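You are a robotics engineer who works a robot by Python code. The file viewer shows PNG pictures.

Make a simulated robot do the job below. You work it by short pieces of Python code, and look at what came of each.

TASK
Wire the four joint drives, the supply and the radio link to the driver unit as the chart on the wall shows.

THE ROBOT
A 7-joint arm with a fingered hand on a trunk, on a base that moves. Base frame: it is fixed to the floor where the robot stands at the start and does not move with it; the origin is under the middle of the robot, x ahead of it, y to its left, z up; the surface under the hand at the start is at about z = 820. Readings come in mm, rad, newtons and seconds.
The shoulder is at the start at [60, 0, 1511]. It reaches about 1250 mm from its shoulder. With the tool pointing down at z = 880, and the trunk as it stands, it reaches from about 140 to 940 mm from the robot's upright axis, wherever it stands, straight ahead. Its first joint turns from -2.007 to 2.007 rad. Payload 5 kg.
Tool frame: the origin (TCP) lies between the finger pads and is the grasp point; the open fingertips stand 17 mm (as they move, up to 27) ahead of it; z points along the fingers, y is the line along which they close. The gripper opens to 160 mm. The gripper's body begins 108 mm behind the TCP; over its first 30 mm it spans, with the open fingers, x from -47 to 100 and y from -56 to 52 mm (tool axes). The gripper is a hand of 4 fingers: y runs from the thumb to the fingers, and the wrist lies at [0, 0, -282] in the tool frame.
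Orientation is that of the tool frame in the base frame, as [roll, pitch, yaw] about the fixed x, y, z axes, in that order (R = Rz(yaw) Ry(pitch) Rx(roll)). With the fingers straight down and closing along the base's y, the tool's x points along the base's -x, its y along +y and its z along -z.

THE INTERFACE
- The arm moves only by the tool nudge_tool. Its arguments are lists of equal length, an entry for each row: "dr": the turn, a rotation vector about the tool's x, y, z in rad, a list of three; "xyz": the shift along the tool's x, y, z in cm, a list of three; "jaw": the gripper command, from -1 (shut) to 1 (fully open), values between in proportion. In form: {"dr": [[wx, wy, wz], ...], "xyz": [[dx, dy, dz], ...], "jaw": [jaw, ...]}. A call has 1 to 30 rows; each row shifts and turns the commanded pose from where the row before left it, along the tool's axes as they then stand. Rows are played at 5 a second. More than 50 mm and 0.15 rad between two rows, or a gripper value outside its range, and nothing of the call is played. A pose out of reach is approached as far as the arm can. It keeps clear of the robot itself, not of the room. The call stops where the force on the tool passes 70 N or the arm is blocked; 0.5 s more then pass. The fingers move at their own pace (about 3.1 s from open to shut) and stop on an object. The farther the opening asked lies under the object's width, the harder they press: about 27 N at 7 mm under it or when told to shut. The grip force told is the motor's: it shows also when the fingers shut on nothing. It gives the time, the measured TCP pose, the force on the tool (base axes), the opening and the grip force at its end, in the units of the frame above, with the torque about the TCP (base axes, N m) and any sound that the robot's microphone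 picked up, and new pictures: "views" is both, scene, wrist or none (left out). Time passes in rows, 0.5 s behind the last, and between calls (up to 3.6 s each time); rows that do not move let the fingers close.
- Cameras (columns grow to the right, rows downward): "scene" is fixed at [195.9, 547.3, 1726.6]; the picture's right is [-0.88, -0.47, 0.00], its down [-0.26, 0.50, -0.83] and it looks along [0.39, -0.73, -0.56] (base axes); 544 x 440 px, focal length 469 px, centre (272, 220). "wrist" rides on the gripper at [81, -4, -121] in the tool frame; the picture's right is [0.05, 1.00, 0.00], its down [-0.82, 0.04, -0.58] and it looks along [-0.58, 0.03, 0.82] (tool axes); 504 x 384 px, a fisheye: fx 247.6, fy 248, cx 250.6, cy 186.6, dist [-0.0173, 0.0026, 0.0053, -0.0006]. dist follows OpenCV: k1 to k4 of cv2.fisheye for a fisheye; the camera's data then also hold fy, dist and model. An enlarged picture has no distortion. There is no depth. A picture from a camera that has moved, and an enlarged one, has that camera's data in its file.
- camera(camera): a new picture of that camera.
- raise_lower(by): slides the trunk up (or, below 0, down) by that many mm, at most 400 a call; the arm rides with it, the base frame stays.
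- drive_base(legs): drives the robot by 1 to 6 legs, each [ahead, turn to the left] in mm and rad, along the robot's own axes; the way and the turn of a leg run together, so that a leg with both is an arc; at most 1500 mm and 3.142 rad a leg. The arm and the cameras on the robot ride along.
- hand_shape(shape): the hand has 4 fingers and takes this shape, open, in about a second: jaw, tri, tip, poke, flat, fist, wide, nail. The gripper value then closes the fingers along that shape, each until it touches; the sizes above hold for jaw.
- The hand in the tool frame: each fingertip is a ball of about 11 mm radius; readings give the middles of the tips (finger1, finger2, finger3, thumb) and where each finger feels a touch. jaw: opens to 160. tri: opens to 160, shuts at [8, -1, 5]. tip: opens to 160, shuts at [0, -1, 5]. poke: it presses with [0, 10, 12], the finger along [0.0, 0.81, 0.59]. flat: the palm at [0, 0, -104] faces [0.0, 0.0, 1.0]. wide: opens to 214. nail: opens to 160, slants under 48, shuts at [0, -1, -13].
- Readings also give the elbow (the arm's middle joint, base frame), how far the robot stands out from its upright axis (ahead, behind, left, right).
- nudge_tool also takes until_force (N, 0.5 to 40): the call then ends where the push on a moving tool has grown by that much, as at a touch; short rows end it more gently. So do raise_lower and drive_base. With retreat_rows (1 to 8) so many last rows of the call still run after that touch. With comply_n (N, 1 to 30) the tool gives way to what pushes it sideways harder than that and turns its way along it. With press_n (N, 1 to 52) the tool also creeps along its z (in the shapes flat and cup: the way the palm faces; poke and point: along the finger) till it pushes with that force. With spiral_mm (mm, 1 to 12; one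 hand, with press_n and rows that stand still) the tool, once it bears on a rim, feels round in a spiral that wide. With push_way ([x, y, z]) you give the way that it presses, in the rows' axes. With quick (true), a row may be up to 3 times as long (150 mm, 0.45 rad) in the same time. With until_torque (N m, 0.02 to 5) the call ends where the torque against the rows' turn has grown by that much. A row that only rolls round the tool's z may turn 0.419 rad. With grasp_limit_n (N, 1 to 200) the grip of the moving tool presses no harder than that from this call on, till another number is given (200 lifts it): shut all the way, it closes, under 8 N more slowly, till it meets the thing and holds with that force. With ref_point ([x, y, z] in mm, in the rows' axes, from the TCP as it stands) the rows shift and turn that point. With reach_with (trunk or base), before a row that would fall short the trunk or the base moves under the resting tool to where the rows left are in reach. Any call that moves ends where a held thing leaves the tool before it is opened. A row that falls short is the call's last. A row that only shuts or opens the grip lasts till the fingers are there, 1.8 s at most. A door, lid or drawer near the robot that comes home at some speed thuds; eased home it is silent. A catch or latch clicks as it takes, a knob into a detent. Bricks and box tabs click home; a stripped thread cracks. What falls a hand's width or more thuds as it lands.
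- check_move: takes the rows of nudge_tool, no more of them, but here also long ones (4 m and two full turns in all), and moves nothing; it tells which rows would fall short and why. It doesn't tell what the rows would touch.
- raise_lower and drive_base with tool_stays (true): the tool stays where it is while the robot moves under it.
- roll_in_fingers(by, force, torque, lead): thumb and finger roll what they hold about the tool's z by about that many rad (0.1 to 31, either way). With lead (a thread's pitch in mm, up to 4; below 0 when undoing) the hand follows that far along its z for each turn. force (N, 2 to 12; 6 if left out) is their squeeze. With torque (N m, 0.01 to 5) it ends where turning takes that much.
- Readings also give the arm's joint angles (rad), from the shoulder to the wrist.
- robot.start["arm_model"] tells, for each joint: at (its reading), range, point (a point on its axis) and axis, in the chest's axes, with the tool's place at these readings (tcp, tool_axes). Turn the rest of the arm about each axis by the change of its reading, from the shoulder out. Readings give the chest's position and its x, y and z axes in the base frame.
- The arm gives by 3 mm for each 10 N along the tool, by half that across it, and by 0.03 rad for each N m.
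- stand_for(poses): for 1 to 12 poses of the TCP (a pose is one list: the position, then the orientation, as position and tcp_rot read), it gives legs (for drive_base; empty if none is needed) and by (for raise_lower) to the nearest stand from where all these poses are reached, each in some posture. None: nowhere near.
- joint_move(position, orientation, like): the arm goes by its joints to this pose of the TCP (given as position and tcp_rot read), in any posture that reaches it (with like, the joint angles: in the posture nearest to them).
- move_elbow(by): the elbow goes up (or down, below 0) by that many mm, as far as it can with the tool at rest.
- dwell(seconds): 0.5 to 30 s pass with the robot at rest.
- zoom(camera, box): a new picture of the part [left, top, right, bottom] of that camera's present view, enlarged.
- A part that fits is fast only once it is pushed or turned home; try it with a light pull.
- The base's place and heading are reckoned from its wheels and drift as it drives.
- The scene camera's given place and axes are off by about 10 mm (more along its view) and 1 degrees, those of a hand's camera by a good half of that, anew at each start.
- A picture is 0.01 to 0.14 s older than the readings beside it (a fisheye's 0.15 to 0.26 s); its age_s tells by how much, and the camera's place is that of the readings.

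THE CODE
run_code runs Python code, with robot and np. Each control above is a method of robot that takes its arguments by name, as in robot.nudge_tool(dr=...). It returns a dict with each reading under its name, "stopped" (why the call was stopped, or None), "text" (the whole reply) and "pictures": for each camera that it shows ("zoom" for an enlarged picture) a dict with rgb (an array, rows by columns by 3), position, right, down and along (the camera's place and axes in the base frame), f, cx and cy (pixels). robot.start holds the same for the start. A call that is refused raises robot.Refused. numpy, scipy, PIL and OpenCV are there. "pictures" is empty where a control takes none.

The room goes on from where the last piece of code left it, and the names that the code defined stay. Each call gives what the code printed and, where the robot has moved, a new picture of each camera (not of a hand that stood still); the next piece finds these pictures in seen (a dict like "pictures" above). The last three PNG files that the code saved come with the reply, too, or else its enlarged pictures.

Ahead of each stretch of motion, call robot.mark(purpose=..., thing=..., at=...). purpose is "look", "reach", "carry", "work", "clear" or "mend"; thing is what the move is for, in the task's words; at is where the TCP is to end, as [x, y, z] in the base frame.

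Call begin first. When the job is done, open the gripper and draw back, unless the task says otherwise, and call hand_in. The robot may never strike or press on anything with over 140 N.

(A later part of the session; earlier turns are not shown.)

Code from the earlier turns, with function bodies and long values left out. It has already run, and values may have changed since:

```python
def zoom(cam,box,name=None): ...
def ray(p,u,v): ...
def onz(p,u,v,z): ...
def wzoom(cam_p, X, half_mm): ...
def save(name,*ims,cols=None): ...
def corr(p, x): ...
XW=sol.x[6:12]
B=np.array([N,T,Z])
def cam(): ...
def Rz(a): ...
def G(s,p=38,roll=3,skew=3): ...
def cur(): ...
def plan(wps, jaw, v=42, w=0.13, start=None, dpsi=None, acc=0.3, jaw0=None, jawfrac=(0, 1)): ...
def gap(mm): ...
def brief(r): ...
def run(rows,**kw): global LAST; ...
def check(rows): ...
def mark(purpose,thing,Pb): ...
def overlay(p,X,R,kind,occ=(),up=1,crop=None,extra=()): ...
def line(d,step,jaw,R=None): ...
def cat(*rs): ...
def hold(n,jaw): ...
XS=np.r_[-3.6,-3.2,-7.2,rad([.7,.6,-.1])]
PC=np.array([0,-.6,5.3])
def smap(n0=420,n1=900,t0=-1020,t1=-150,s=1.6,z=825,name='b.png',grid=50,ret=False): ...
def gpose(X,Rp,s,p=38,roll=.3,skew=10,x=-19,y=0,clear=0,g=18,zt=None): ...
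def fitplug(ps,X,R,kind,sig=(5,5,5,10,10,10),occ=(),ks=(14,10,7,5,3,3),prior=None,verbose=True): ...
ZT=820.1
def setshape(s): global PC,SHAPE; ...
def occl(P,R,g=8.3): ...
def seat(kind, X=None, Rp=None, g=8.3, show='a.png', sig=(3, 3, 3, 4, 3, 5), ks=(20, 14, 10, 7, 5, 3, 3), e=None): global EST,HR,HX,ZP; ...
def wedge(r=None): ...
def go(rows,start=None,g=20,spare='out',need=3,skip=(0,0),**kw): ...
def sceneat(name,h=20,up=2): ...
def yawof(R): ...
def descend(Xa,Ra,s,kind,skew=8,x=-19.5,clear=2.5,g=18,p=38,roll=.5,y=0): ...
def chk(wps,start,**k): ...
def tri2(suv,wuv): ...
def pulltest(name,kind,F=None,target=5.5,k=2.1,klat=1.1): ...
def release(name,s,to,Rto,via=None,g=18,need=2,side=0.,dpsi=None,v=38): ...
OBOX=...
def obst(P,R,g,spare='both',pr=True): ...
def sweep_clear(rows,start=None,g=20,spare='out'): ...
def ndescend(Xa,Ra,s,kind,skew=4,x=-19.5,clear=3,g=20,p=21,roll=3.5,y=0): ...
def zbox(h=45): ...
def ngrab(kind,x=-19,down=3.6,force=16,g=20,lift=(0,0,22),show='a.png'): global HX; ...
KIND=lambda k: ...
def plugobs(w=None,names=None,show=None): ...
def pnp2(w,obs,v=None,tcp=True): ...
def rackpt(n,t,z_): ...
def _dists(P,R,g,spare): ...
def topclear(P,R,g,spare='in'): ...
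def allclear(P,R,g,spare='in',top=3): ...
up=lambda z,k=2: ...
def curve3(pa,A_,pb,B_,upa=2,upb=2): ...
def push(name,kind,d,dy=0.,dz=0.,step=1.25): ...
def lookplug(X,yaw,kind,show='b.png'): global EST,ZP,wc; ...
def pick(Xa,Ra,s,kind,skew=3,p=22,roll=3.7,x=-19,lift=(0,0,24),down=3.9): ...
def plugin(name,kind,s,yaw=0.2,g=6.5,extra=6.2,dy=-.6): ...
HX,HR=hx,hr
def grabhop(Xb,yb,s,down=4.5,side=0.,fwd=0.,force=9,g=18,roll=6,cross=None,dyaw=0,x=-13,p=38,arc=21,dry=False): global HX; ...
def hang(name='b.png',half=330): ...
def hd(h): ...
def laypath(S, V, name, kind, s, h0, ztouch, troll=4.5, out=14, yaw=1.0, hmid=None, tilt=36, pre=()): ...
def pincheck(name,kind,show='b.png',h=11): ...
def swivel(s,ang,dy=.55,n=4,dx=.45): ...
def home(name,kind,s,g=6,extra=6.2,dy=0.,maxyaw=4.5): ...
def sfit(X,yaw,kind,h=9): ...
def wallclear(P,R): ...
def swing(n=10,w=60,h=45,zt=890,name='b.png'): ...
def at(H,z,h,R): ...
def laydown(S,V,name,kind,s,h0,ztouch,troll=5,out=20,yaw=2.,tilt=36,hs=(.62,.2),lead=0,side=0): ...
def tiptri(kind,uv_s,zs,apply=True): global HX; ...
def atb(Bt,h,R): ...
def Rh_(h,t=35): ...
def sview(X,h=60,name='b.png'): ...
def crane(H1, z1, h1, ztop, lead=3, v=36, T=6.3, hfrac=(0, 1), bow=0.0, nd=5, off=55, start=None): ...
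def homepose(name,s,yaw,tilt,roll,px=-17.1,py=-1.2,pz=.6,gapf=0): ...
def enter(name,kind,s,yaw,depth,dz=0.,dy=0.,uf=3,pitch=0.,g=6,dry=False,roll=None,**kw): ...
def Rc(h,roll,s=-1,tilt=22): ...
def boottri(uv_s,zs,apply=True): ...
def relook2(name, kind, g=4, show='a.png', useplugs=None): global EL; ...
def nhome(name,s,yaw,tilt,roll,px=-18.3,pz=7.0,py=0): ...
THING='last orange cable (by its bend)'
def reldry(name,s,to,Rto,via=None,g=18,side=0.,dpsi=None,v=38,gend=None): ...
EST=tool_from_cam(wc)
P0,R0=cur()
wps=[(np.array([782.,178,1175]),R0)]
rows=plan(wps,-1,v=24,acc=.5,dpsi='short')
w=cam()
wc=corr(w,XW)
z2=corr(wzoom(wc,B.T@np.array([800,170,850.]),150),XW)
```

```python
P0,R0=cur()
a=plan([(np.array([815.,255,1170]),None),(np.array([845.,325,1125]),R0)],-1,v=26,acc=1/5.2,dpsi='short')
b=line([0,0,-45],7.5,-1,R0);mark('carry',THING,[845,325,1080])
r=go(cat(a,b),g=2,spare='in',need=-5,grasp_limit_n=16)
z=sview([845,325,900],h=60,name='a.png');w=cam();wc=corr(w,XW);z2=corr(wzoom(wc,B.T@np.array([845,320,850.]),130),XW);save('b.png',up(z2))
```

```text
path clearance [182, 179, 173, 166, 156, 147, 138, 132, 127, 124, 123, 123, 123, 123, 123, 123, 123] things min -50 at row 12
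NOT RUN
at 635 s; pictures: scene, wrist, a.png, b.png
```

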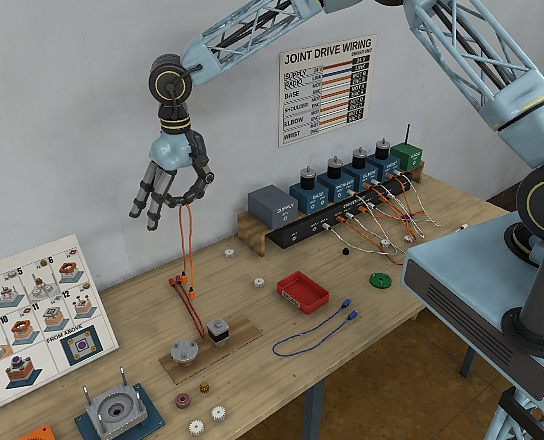

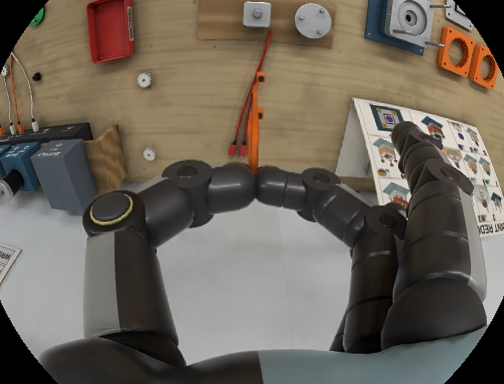

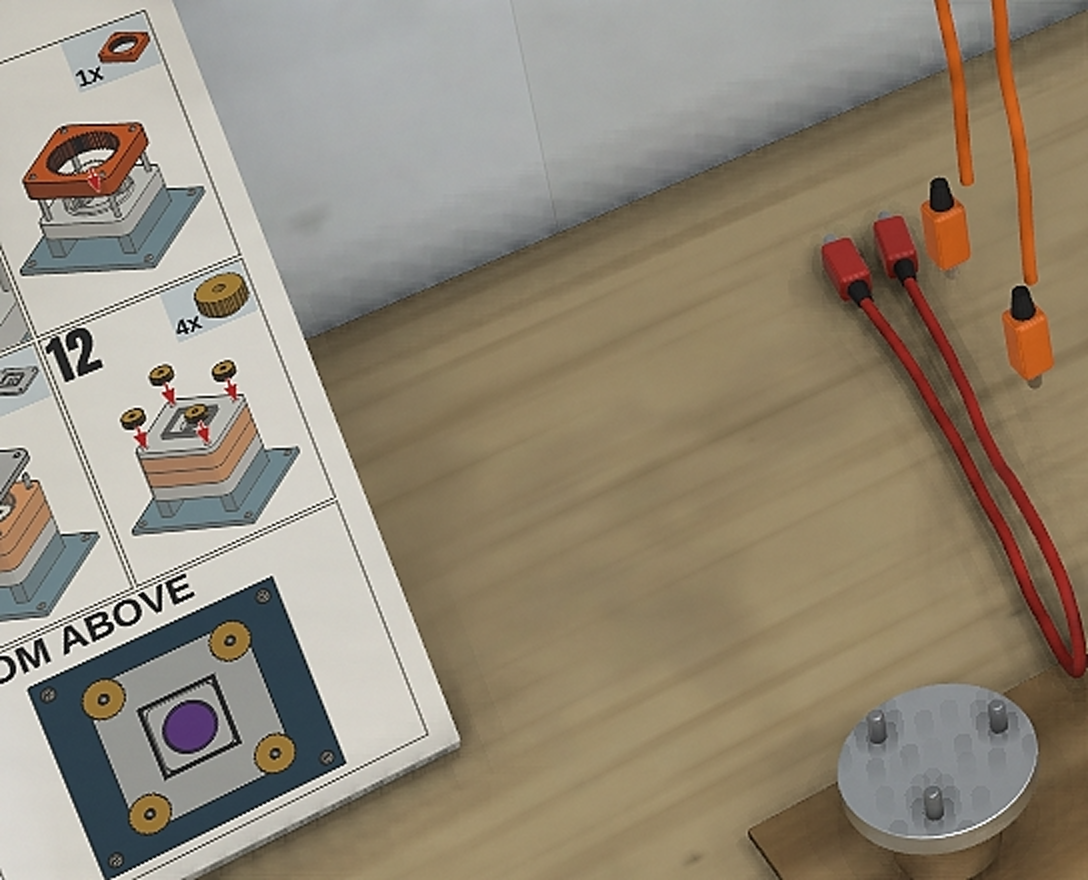

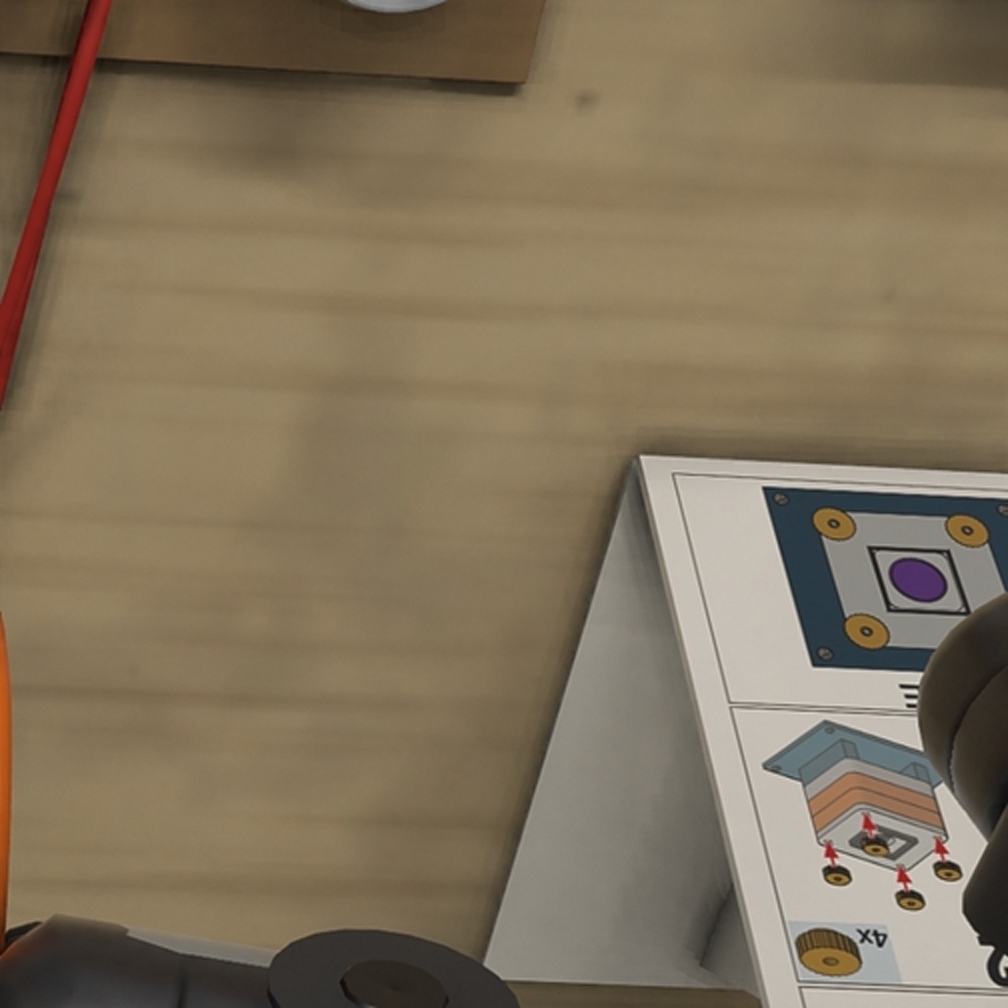

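```python
z=corr(zoom('scene',[20,215,150,365]),XS);save('a.png',up(z));print(z['rgb'].shape)
zf=corr(zoom('scene',[0,0,544,440]),XS)
for u,v in((148/2,468/2),(238/2,697/2)):
    o,d=ray(zf,u,v);o=B@o;d=B@d;print(o+d*(385-o[1])/d[1])
print(B@onz(zf,238/2,697/2,822))
```

```text
(440, 544, 3)
[ 969.7  385.  1078.5]
[815.6 385.  814. ]
[808.1 386.7 822. ]
at 641 s; pictures: a.png
```

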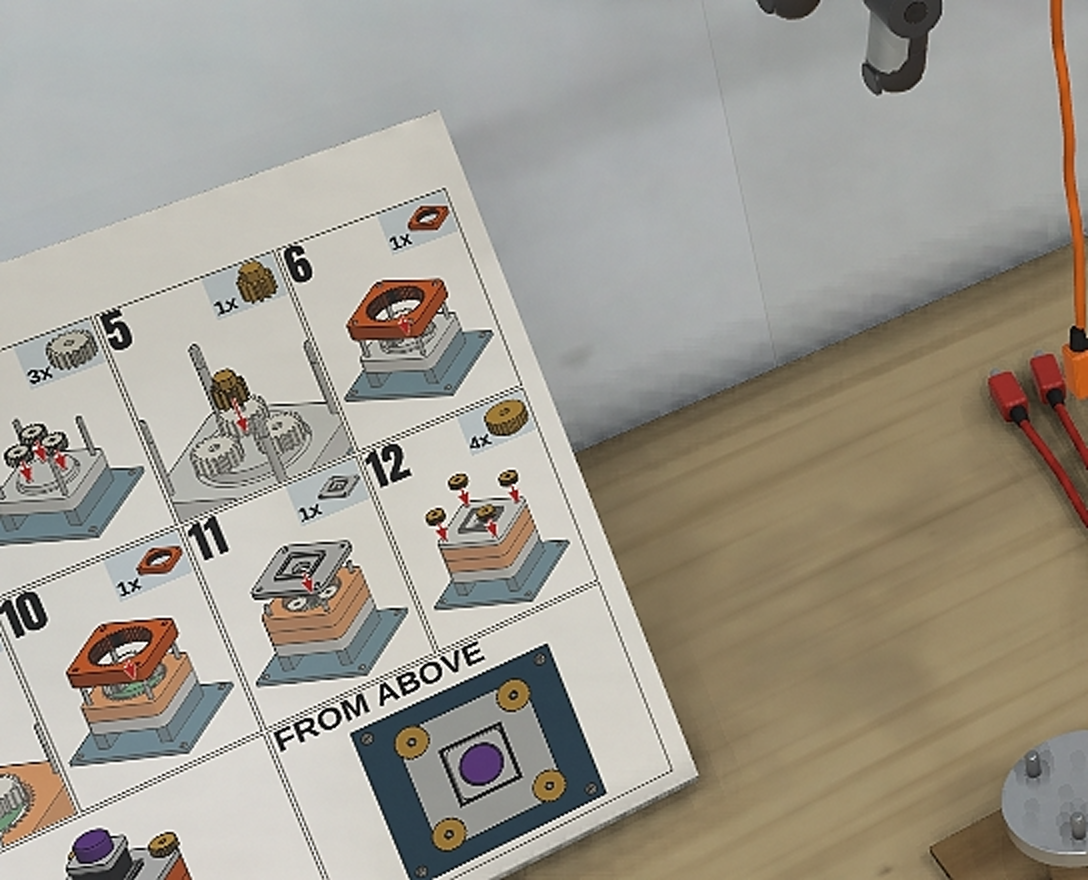

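```python
OBOX.pop('easel')
for i,(z0,z1) in enumerate(zip(range(820,1080,37),range(857,1120,37))): OBOX['easel%d'%i]=((805+(z0-820)*.62,1030),(383,800),(z0,z1))
P0,R0=cur()
a=plan([(np.array([815.,255,1170]),None),(np.array([845.,328,1125]),R0)],-1,v=26,acc=1/5.2,dpsi='short')
b=line([0,0,-45],7.5,-1,R0);mark('carry',THING,[845,328,1080])
r=go(cat(a,b),g=2,spare='in',need=5,grasp_limit_n=16)
z=sview([845,325,900],h=60,name='a.png');w=cam();wc=corr(w,XW);z2=corr(wzoom(wc,B.T@np.array([845,320,850.]),130),XW);save('b.png',up(z2))
```

```text
path clearance [182, 179, 174, 168, 159, 151, 143, 136, 130, 126, 124, 123, 123, 123, 123, 123, 123, 123] things min 44 at row 17
t 645.6 P [ 841.5  327.6 1078. ] psi 0.1 F [-0.8  0.2 -0.3] gap 0.2 16.0 q [-0.5   1.17  0.77  1.08  2.37 -1.16  2.62] ch 1351.3 stopped: None
   > joints allow a turn about the tool's z of: [0.524, -5.76]
at 646 s; pictures: scene, wrist, a.png, b.png
```

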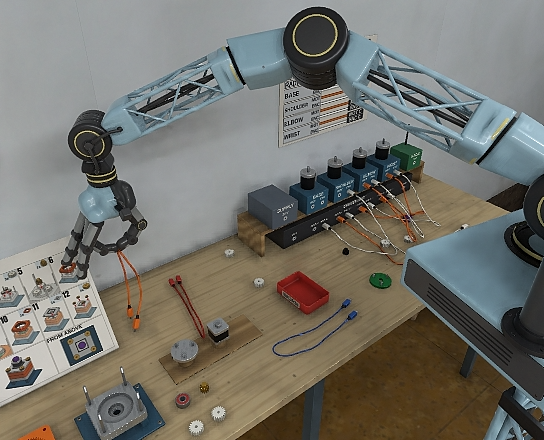

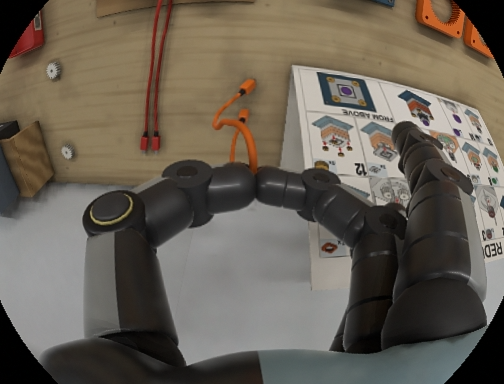

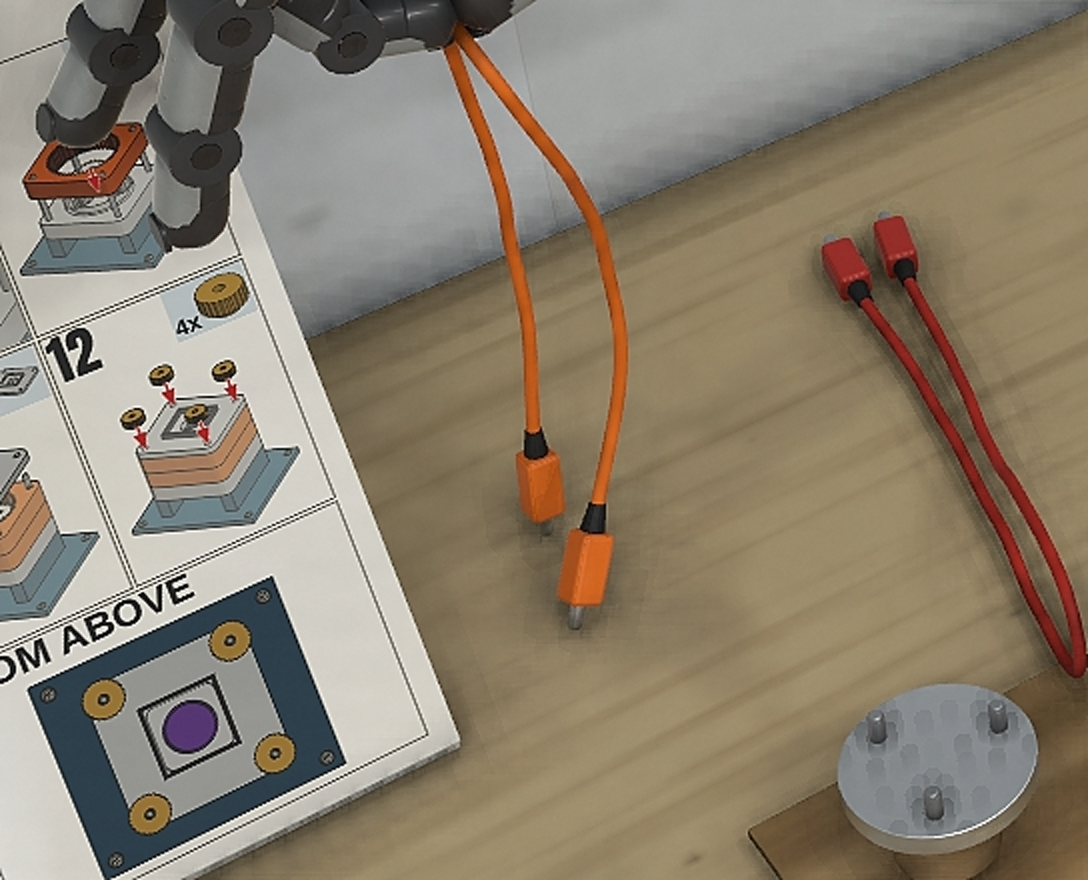

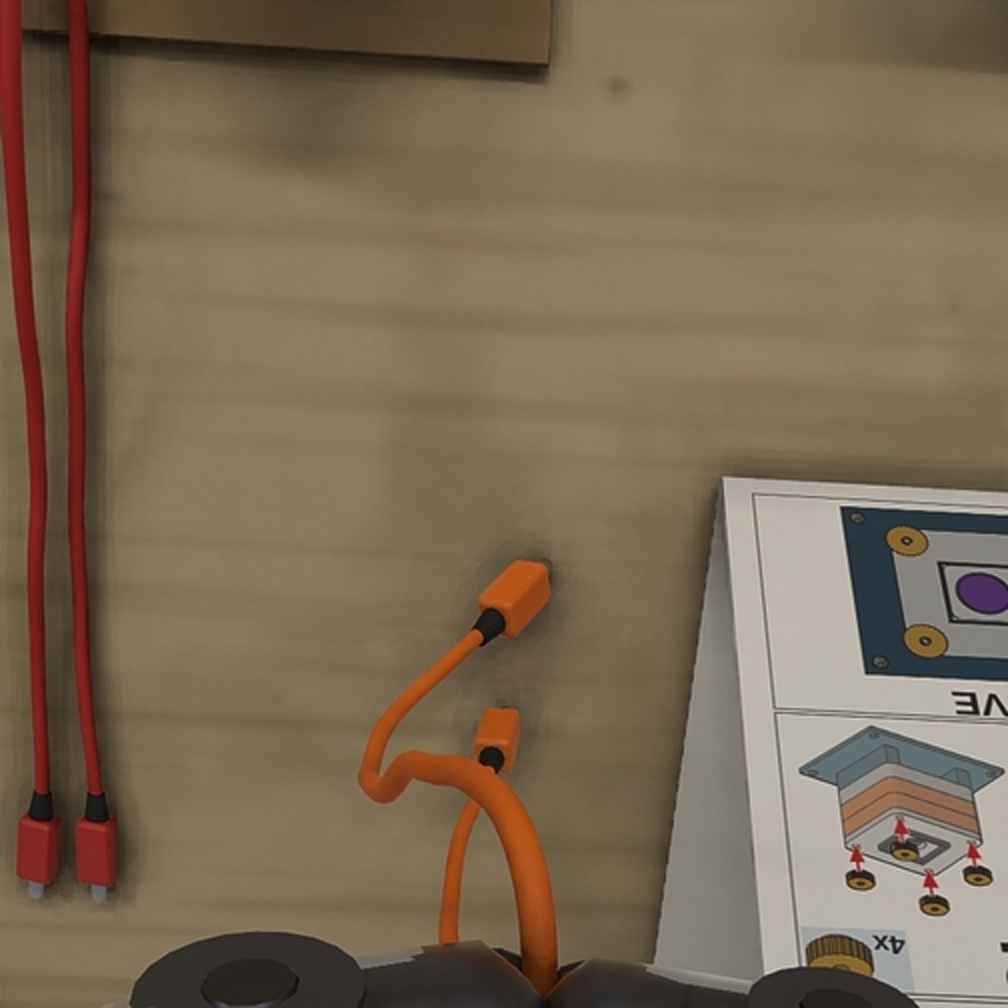

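```python
P0,R0=cur();Re=Rz(2)@G(1,0,14,0)
wps=[(np.array([848.,262,1062]),None),(np.array([853.,175,1005]),None),(np.array([856.,100,925]),None),(np.array([857.,62,865]),Re),(np.array([857.,48,840]),Re)]
rows=plan(wps,-1,v=26,acc=.3,dpsi='short');mark('carry',THING,wps[-1][0])
r=go(rows,g=2,spare='in',need=5,grasp_limit_n=16)
smap(680,1000,-60,400,s=2.3,z=825,name='a.png')
```

```text
path clearance [125, 124, 121, 119, 118, 116, 115, 114, 113, 112, 111, 110, 98, 77, 56, 37, 24, 18] things min 42 at row 2
t 649.7 P [859.2  46.  839.6] psi 2.0 F [-0.3 -0.3 -0.1] gap 0.2 16.1 q [ 0.01  1.34  0.71  1.5   2.22 -0.58  2.36] ch 1351.3 stopped: None
   > joints allow a turn about the tool's z of: [1.047, -5.411]
at 650 s; pictures: scene, wrist, a.png
```

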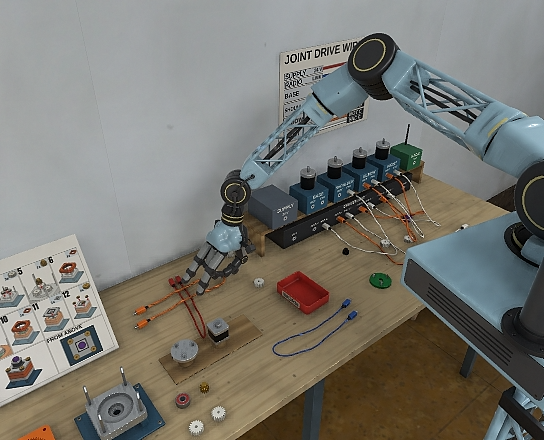

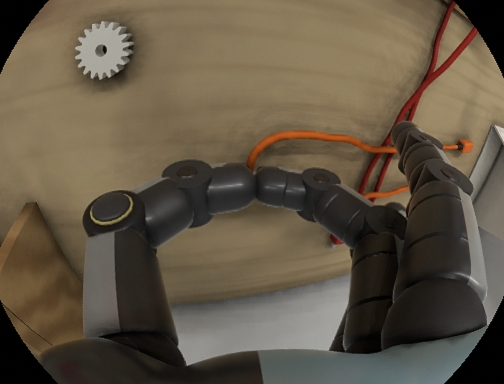

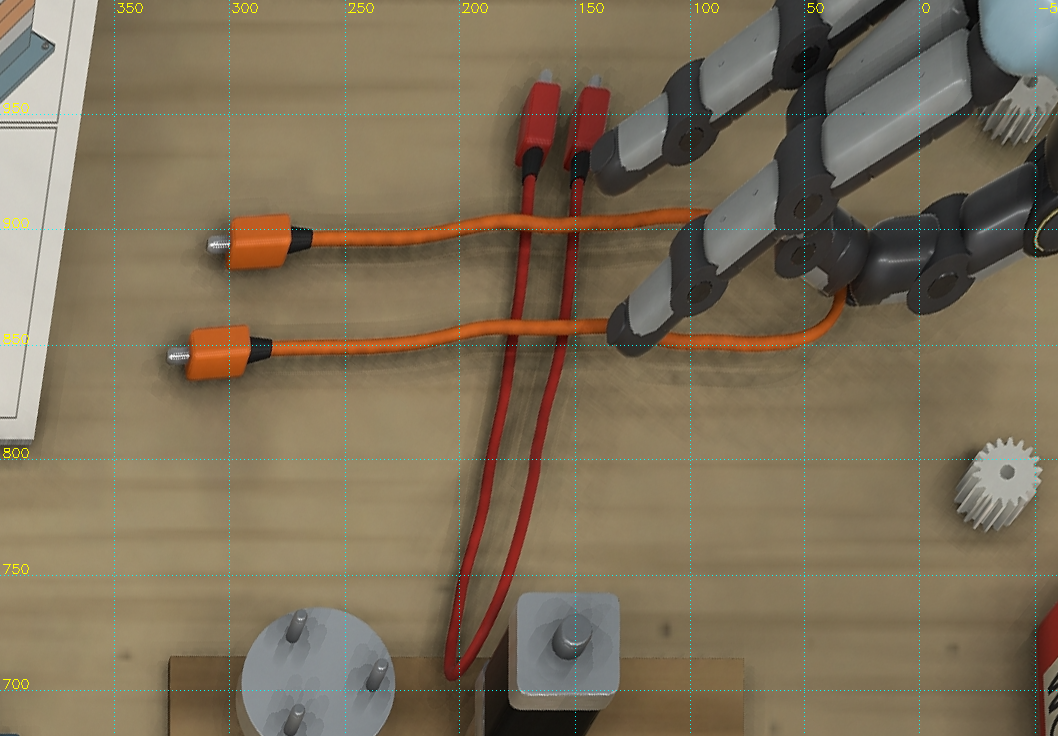

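```python
XA,RA,oa=sfit(np.array([845.,317]),93,'orange');XB,RB,ob=sfit(np.array([892.,300]),93,'orange');save('a.png',oa,ob)
setshape('tip')
for X_,R_ in((XA,RA),(XB,RB)):
    P,R=gpose(X_,R_,1,p=38,roll=.5,skew=8,x=-19.5,clear=2.5,zt=ZT);print(P,allclear(P,R,18,'out'));obst(P,R,18,'out')
    rows=plan([(P+[0,0,100],R),(P,R)],gap(18));check(rows)
setshape('nail')
```

```text
plug [844.3 319.  826.6] rpy [-0.8 -0.1 94.4] rms 0.24 sd [0.2  0.09 0.2  1.66 0.42 0.43]
plug [892.5 301.4 826.6] rpy [ 0.9 -0.1 93.4] rms 0.25 sd [0.22 0.09 0.2  1.71 0.42 0.47]
[846.  296.2 843.3] thnail/table 3.3, f2nail/table 4.6, th/table 6.9
   things: sparenail/board 9.4, sparenail/carrier 17.3, sparenail/motor 50.7
19 rows: every row is in reach
fingertips at the last pose, as now bent (base frame): [[797.0, -78.0, 824.0], [884.0, -83.0, 854.0], [796.0, -33.0, 865.0], [904.0, -88.0, 856.0]]
[893.8 278.6 843.3] thnail/table 3.3, f2nail/table 4.6, th/table 6.9
   things: sparenail/board 54.6, sparenail/carrier 63.2, thnail/easel0 82.2
19 rows: every row is in reach
fingertips at the last pose, as now bent (base frame): [[833.0, -112.0, 824.0], [920.0, -118.0, 854.0], [833.0, -67.0, 865.0], [940.0, -124.0, 855.0]]
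at 650 s; pictures: scene, wrist, a.png
```

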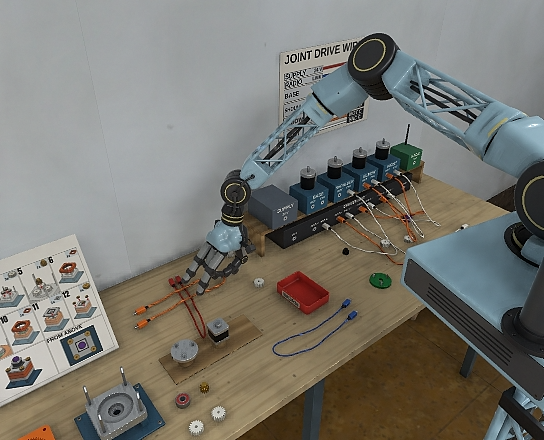

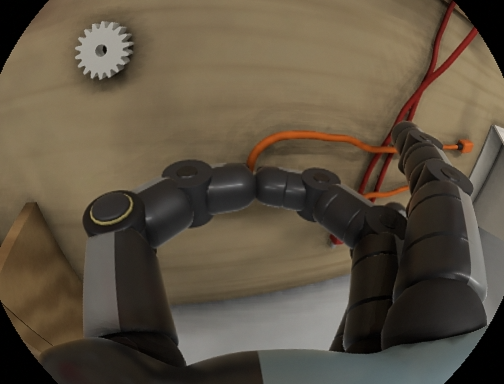

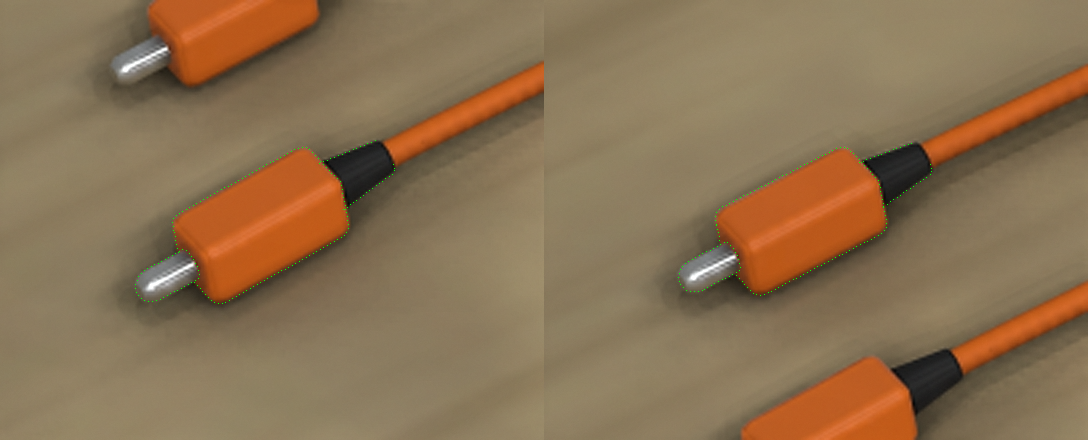

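```python
P0,R0=cur();Rm=Rz(35)@G(1,12,5,0);Pm=np.array([860.,110,950])
mark('clear',THING,Pm)
rows=cat(line([0,3,-6],9,gap(22),R0),line([0,2,0],9,gap(22),R0),plan([(P0+[0,8,35],R0),(Pm,Rm)],gap(22),start=(P0+[0,5,-6],R0),v=34,dpsi='short'))
r=go(rows,g=22,need=3)
THING='orange plug for MOT A';setshape('tip')
Ph,Rh=gpose(XB,RB,1,p=38,roll=.5,skew=7,x=-19.5,clear=46,zt=ZT);mark('reach',THING,Ph)
LAST=robot.hand_shape(shape='tip');brief(LAST)
rows=plan([(Ph+[-8,-50,32],None),(Ph,Rh)],gap(18),v=17,w=.105,dpsi='short');print(len(rows['dr']))
r=go(rows,g=18,need=3)
XB2,RB2=lookplug(XB,yawof(RB),'orange',show='b.png')
ZA=corr(wzoom(wc,B.T@(XA-13*RA[:,0]),38),XW);XA2,RA2=fitplug([ZA],XA,RA,'orange',sig=(4,4,.5,2,1,4),occ=occl(*EST,18),ks=(28,20,14,10,7,5,3,3));save('a.png',overlay(ZA,XA2,RA2,'orange'))
```

```text
path clearance [9, 9, 19, 37, 65, 88, 102, 113, 122, 127, 127] things min 49 at row 0
t 652.4 P [859.8 111.3 952. ] psi 34.6 F [-0.6  0.2  0.7] gap 21.3 0.2 q [-0.05  1.17  0.78  1.61  2.05 -0.61  2.09] ch 1351.3 stopped: None
   > joints allow a turn about the tool's z of: [1.396, -5.236]
t 653.3 P [860.2 111.3 951.6] psi 34.5 F [ 0.2  0.1 -0.2] gap 159.7 0.0 q [-0.04  1.17  0.78  1.61  2.05 -0.61  2.09] ch 1351.3 stopped: None
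14
path clearance [109, 108, 105, 102, 98, 93, 89, 83, 78, 71, 63, 55, 50, 47] things min 60 at row 6
t 656.7 P [893.3 278.4 885.5] psi 99.9 F [ 0.2  0.3 -0.1] gap 16.8 0.0 q [-0.05  1.75  1.31  1.1   2.13 -0.84  0.51] ch 1351.3 stopped: None
   > joints allow a turn about the tool's z of: [2.793, -3.491]
plug [892.9 308.8 825.7] rpy [ 1.9  0.5 94.2] z by length 832.1 tool z cam/read 885.2 885.5
plug [843.9 321.6 826.2] rpy [-0.3  0.1 94.8] rms 0.20 sd [0.28 0.6  0.38 0.97 0.32 0.27]
at 657 s; pictures: scene, wrist, b.png, a.png
```

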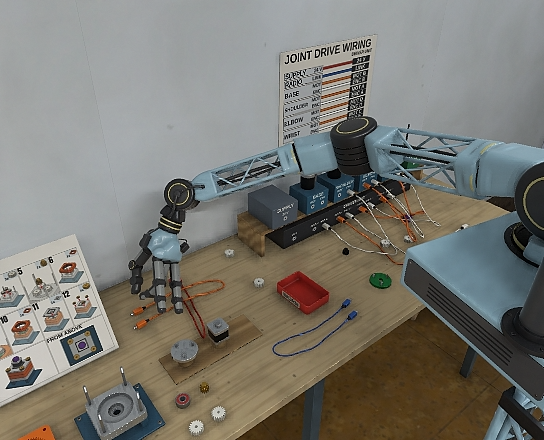

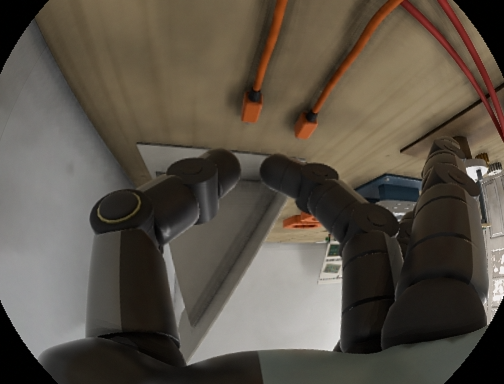

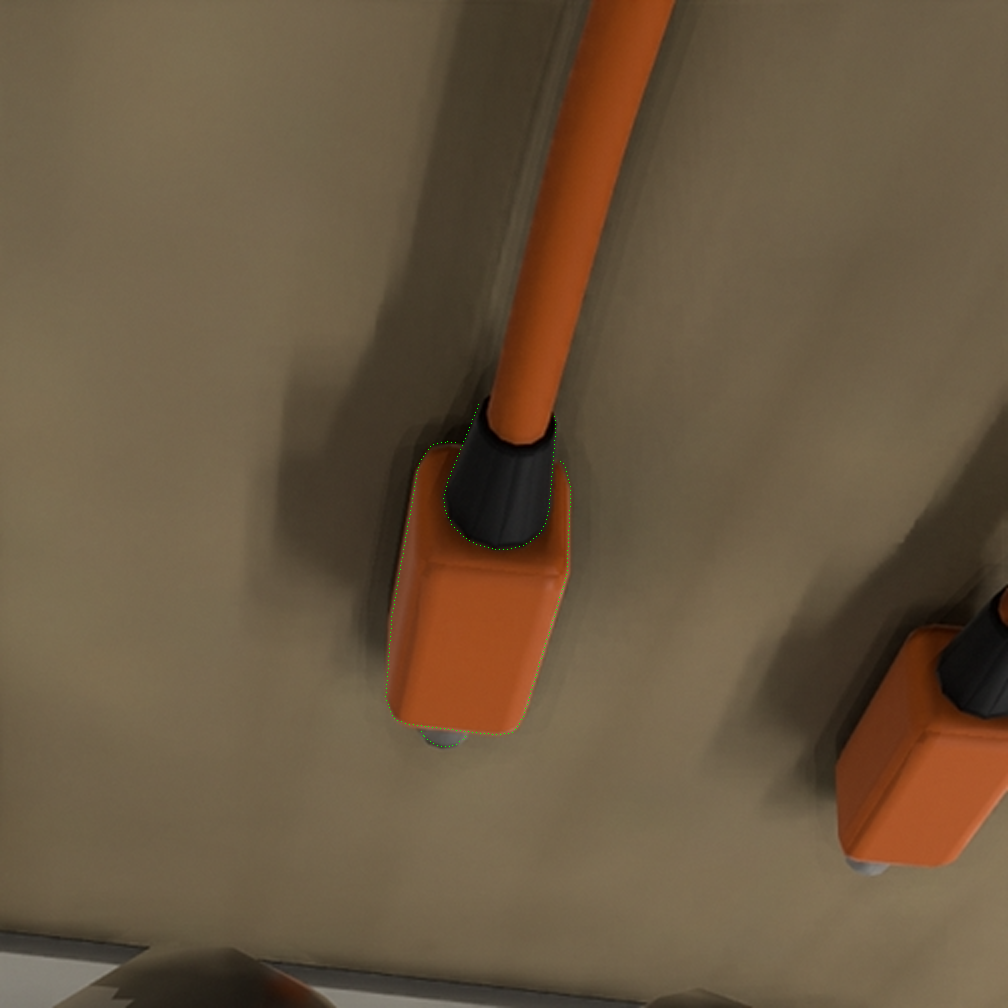

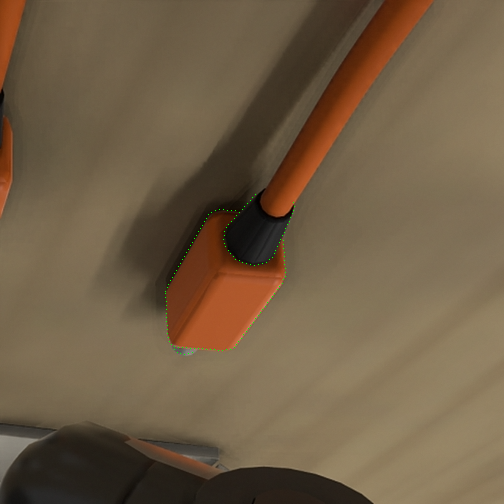

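```python
XA3,RA3,oa=sfit(XA2,94,'orange');XB3,RB3,ob=sfit(XB2,94,'orange');save('b.png',oa,ob)
Xa=np.array([XB2[0],XB2[1]-1.3,826.6]);mark('reach',THING,Xa)
X,Rp=descend(Xa,Rz(94),1,'orange',skew=7,p=38,roll=.5)
```

```text
plug [844.9 321.4 826.6] rpy [-0.7 -0.2 94.7] rms 0.25 sd [0.2  0.09 0.2  1.67 0.42 0.43]
plug [894.3 307.8 826.6] rpy [ 0.9 -0.1 94.4] rms 0.25 sd [0.22 0.09 0.2  1.69 0.41 0.46]
path clearance [41, 32, 18, 8, 3] things min 55 at row 4
t 658.2 P [893.9 284.2 844.4] psi 100.9 F [-0.1  0.   0.6] gap 17.8 0.0 q [-0.09  1.81  1.32  1.01  2.14 -0.86  0.43] ch 1351.3 stopped: None
   > joints allow a turn about the tool's z of: [2.793, -2.094]
plug [893.7 308.6 826.3] rpy [-0.8  0.4 93.9] | pinch in plug axes [-21.2   0.1  13.5] tool y in plug axes (skew,roll) 7.2 1.7 tilt 38.2 | tool [894.9 284.2 844. ]
at 658 s; pictures: scene, wrist, b.png, a.png
```

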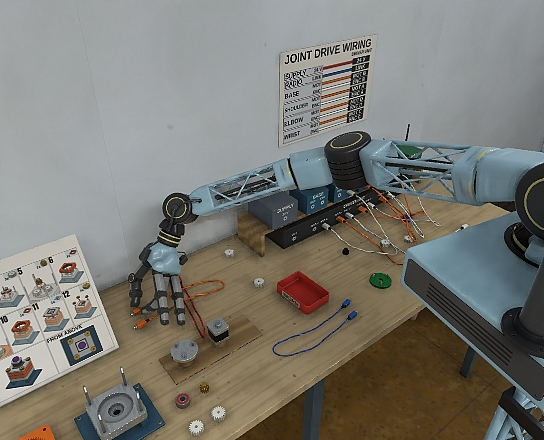

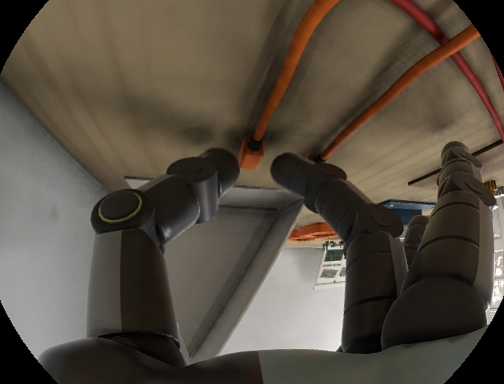

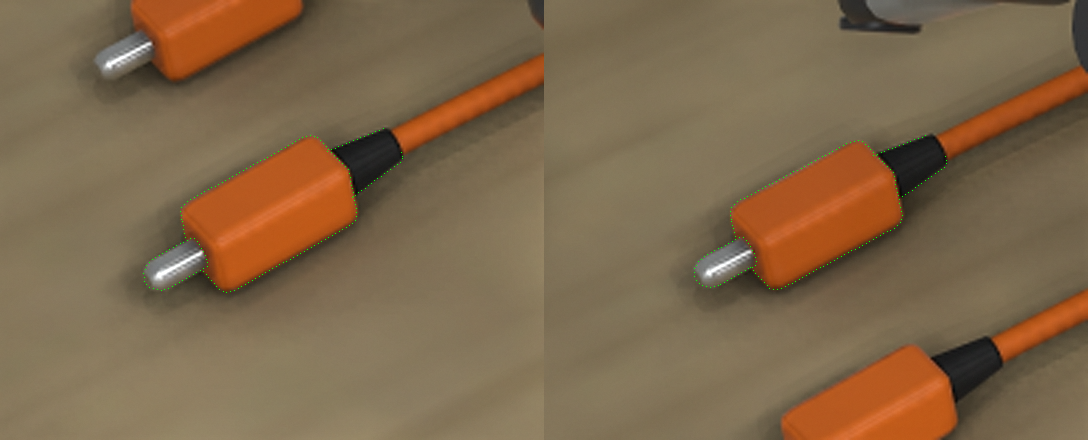

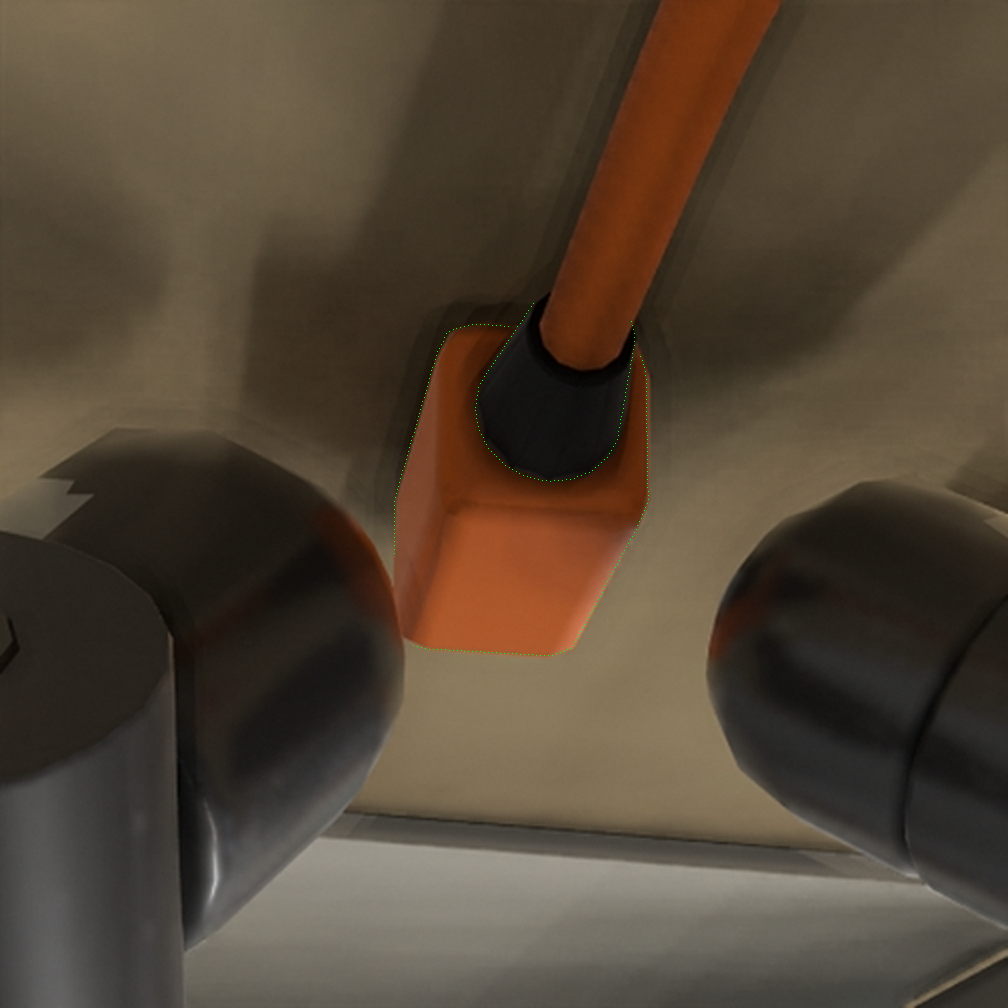

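```python
XT=(XA2+XA3)/2
r=grabhop(XT,94.7,1,down=5.4,fwd=1.3,roll=6,p=38)
X,Rp=seat('orange',g=7,sig=(3,3,3,6,4,6),ks=(24,14,10,7,5,3,3));z=sview([845,305,840],h=16)
```

```text
path clearance [2, 0, -1, -1, -1, 4, 15, 20, 19, 17, 13, 13] things min 23 at row 10
pinch x -19.832394214095554 | at pedestal sparenail/table 8.8, thnail/table 11.2, spare/table 11.4
t 661.5 P [844.3 305.6 854.9] psi 98.4 F [0.6 0.7 0.2] gap 8.6 4.6 q [-0.09  1.79  1.3   1.11  2.15 -0.85  0.56] ch 1351.3 stopped: None
   > touch: [-, [1.9, 5.8, 7.4], -, [0.2, -6.8, 6.6]]
   > joints allow a turn about the tool's z of: [2.793, -2.269]
   wedge: f2 x 10 z 16 deg (r 8.3) | th x 1 z 10 deg (r 11.0)
plug [841.1 326.9 841.4] rpy [ 3.2 -0.5 94.6] | pinch in plug axes [-19.1  -1.1   8.8] tool y in plug axes (skew,roll) 5.9 2.7 tilt 37.2 | tool [844.7 304.7 854.1]
at 662 s; pictures: scene, wrist, a.png, b.png
```

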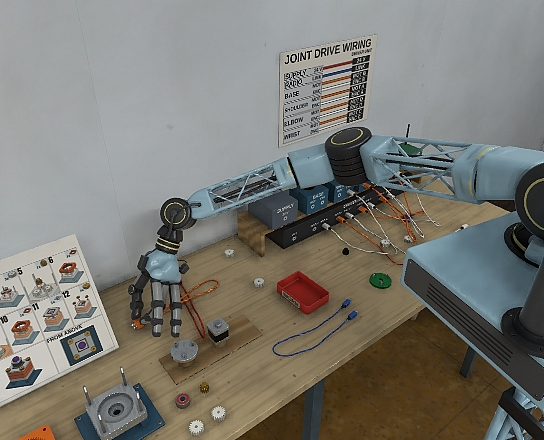

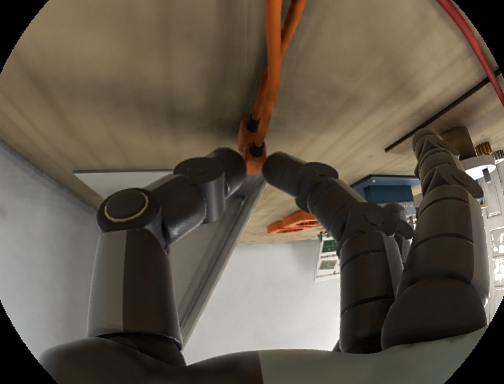

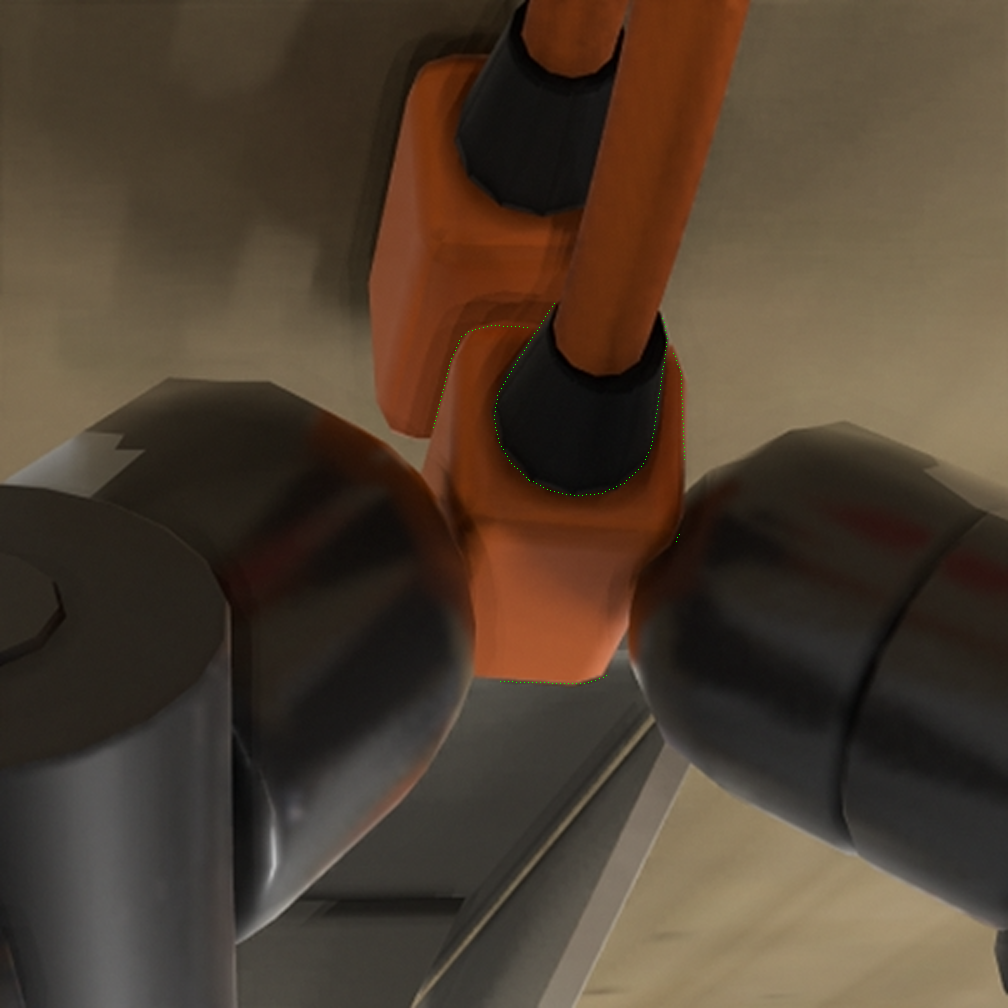

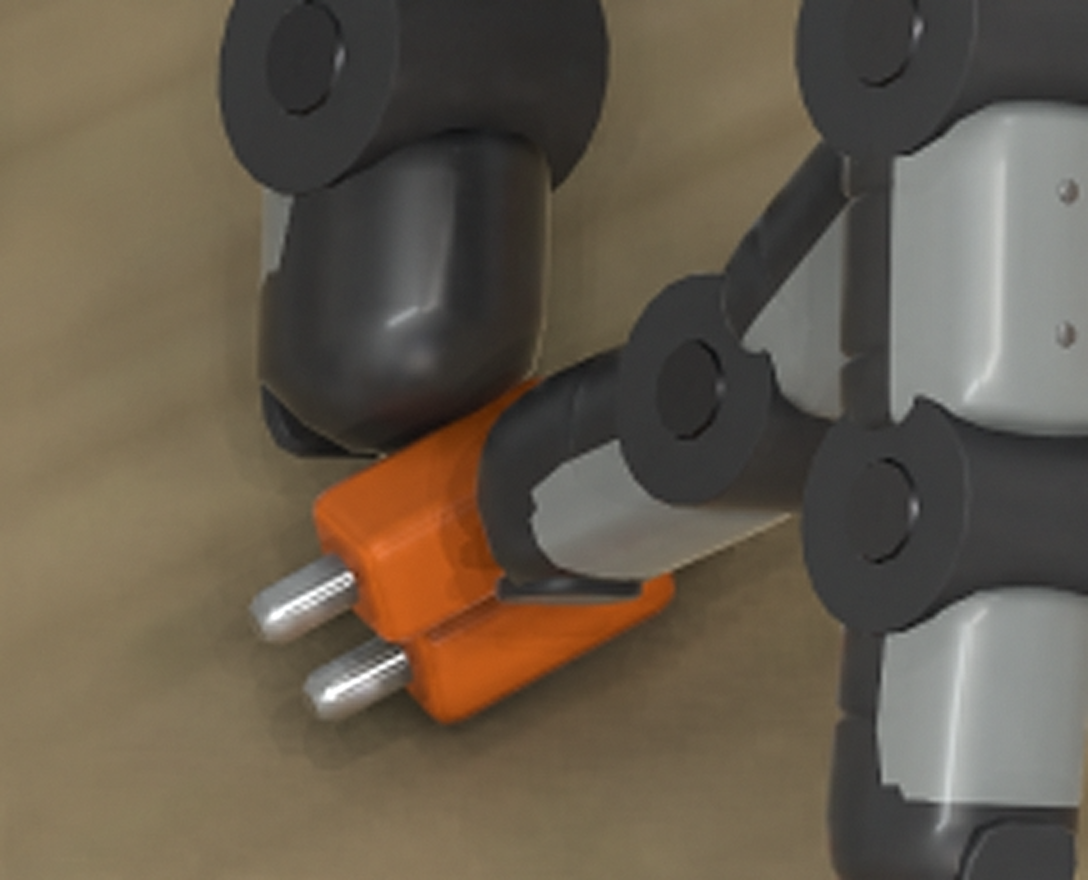

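```python
def press(kind,down=9.5,low=5,hi=22,lift=(0,0,24),shift=None):
    global HX
    P0,R0=EST;pre=line(list(shift)+[-.8],9,-1,R0) if shift is not None else hold(0,-1)
    r=run(cat(pre,line([0,0,-down+(.8 if shift is not None else 0)],2.5,-1,R0),hold(1,-1)),grasp_limit_n=low);wedge()
    pc=HR.T@(PC-HX);HX=PC-HR@np.array([pc[0],pc[1],.5])
    r=run(cat(hold(1,-1),line(lift,7,-1,R0)),grasp_limit_n=hi);wedge();print(r['fingertips'])
    return seat(kind,g=5,sig=(3,3,1.5,6,3,6),ks=(24,14,10,7,5,3,3))
mark('work',THING+' (deepen the pinch)',cur()[0]+[2,0,-10])
X,Rp=press('orange',down=10.3,shift=(2.4,-.5))
```

```text
t 663.2 P [845.1 305.2 845.2] psi 98.4 F [0.1 0.  1.6] gap 7.1 3.1 q [-0.1   1.8   1.3   1.09  2.15 -0.85  0.54] ch 1351.3 stopped: None
   > touch: [-, [-0.3, 6.1, 4.9], -, [-0.2, -6.9, 5.5]]
   > joints allow a turn about the tool's z of: [2.793, -2.094]
   wedge: f2 x -7 z -14 deg (r 5.9) | th x -1 z 3 deg (r 9.3)
t 664.6 P [847.6 306.3 868.3] psi 98.3 F [ 0.4 -0.   0.4] gap 5.8 9.8 q [-0.08  1.77  1.3   1.12  2.15 -0.86  0.57] ch 1351.3 stopped: None
   > touch: [-, [-0.5, 6.4, 5.0], -, [-0.3, -6.8, 4.2]]
   > joints allow a turn about the tool's z of: [2.793, -2.618]
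   wedge: f2 x -7 z -13 deg (r 4.8) | th x -3 z 10 deg (r 7.3)
[[30.4, 95.9, 3.3], [0.1, 11.0, 6.1], [-30.5, 94.5, 3.7], [0.1, -14.0, 2.9]]
plug [844.2 328.  863.9] rpy [-1.1 -1.1 96.3] | pinch in plug axes [-18.8  -1.    0.3] tool y in plug axes (skew,roll) 4.2 7.0 tilt 37.0 | tool [847.6 306.1 868.1]
at 665 s; pictures: scene, wrist, a.png
```

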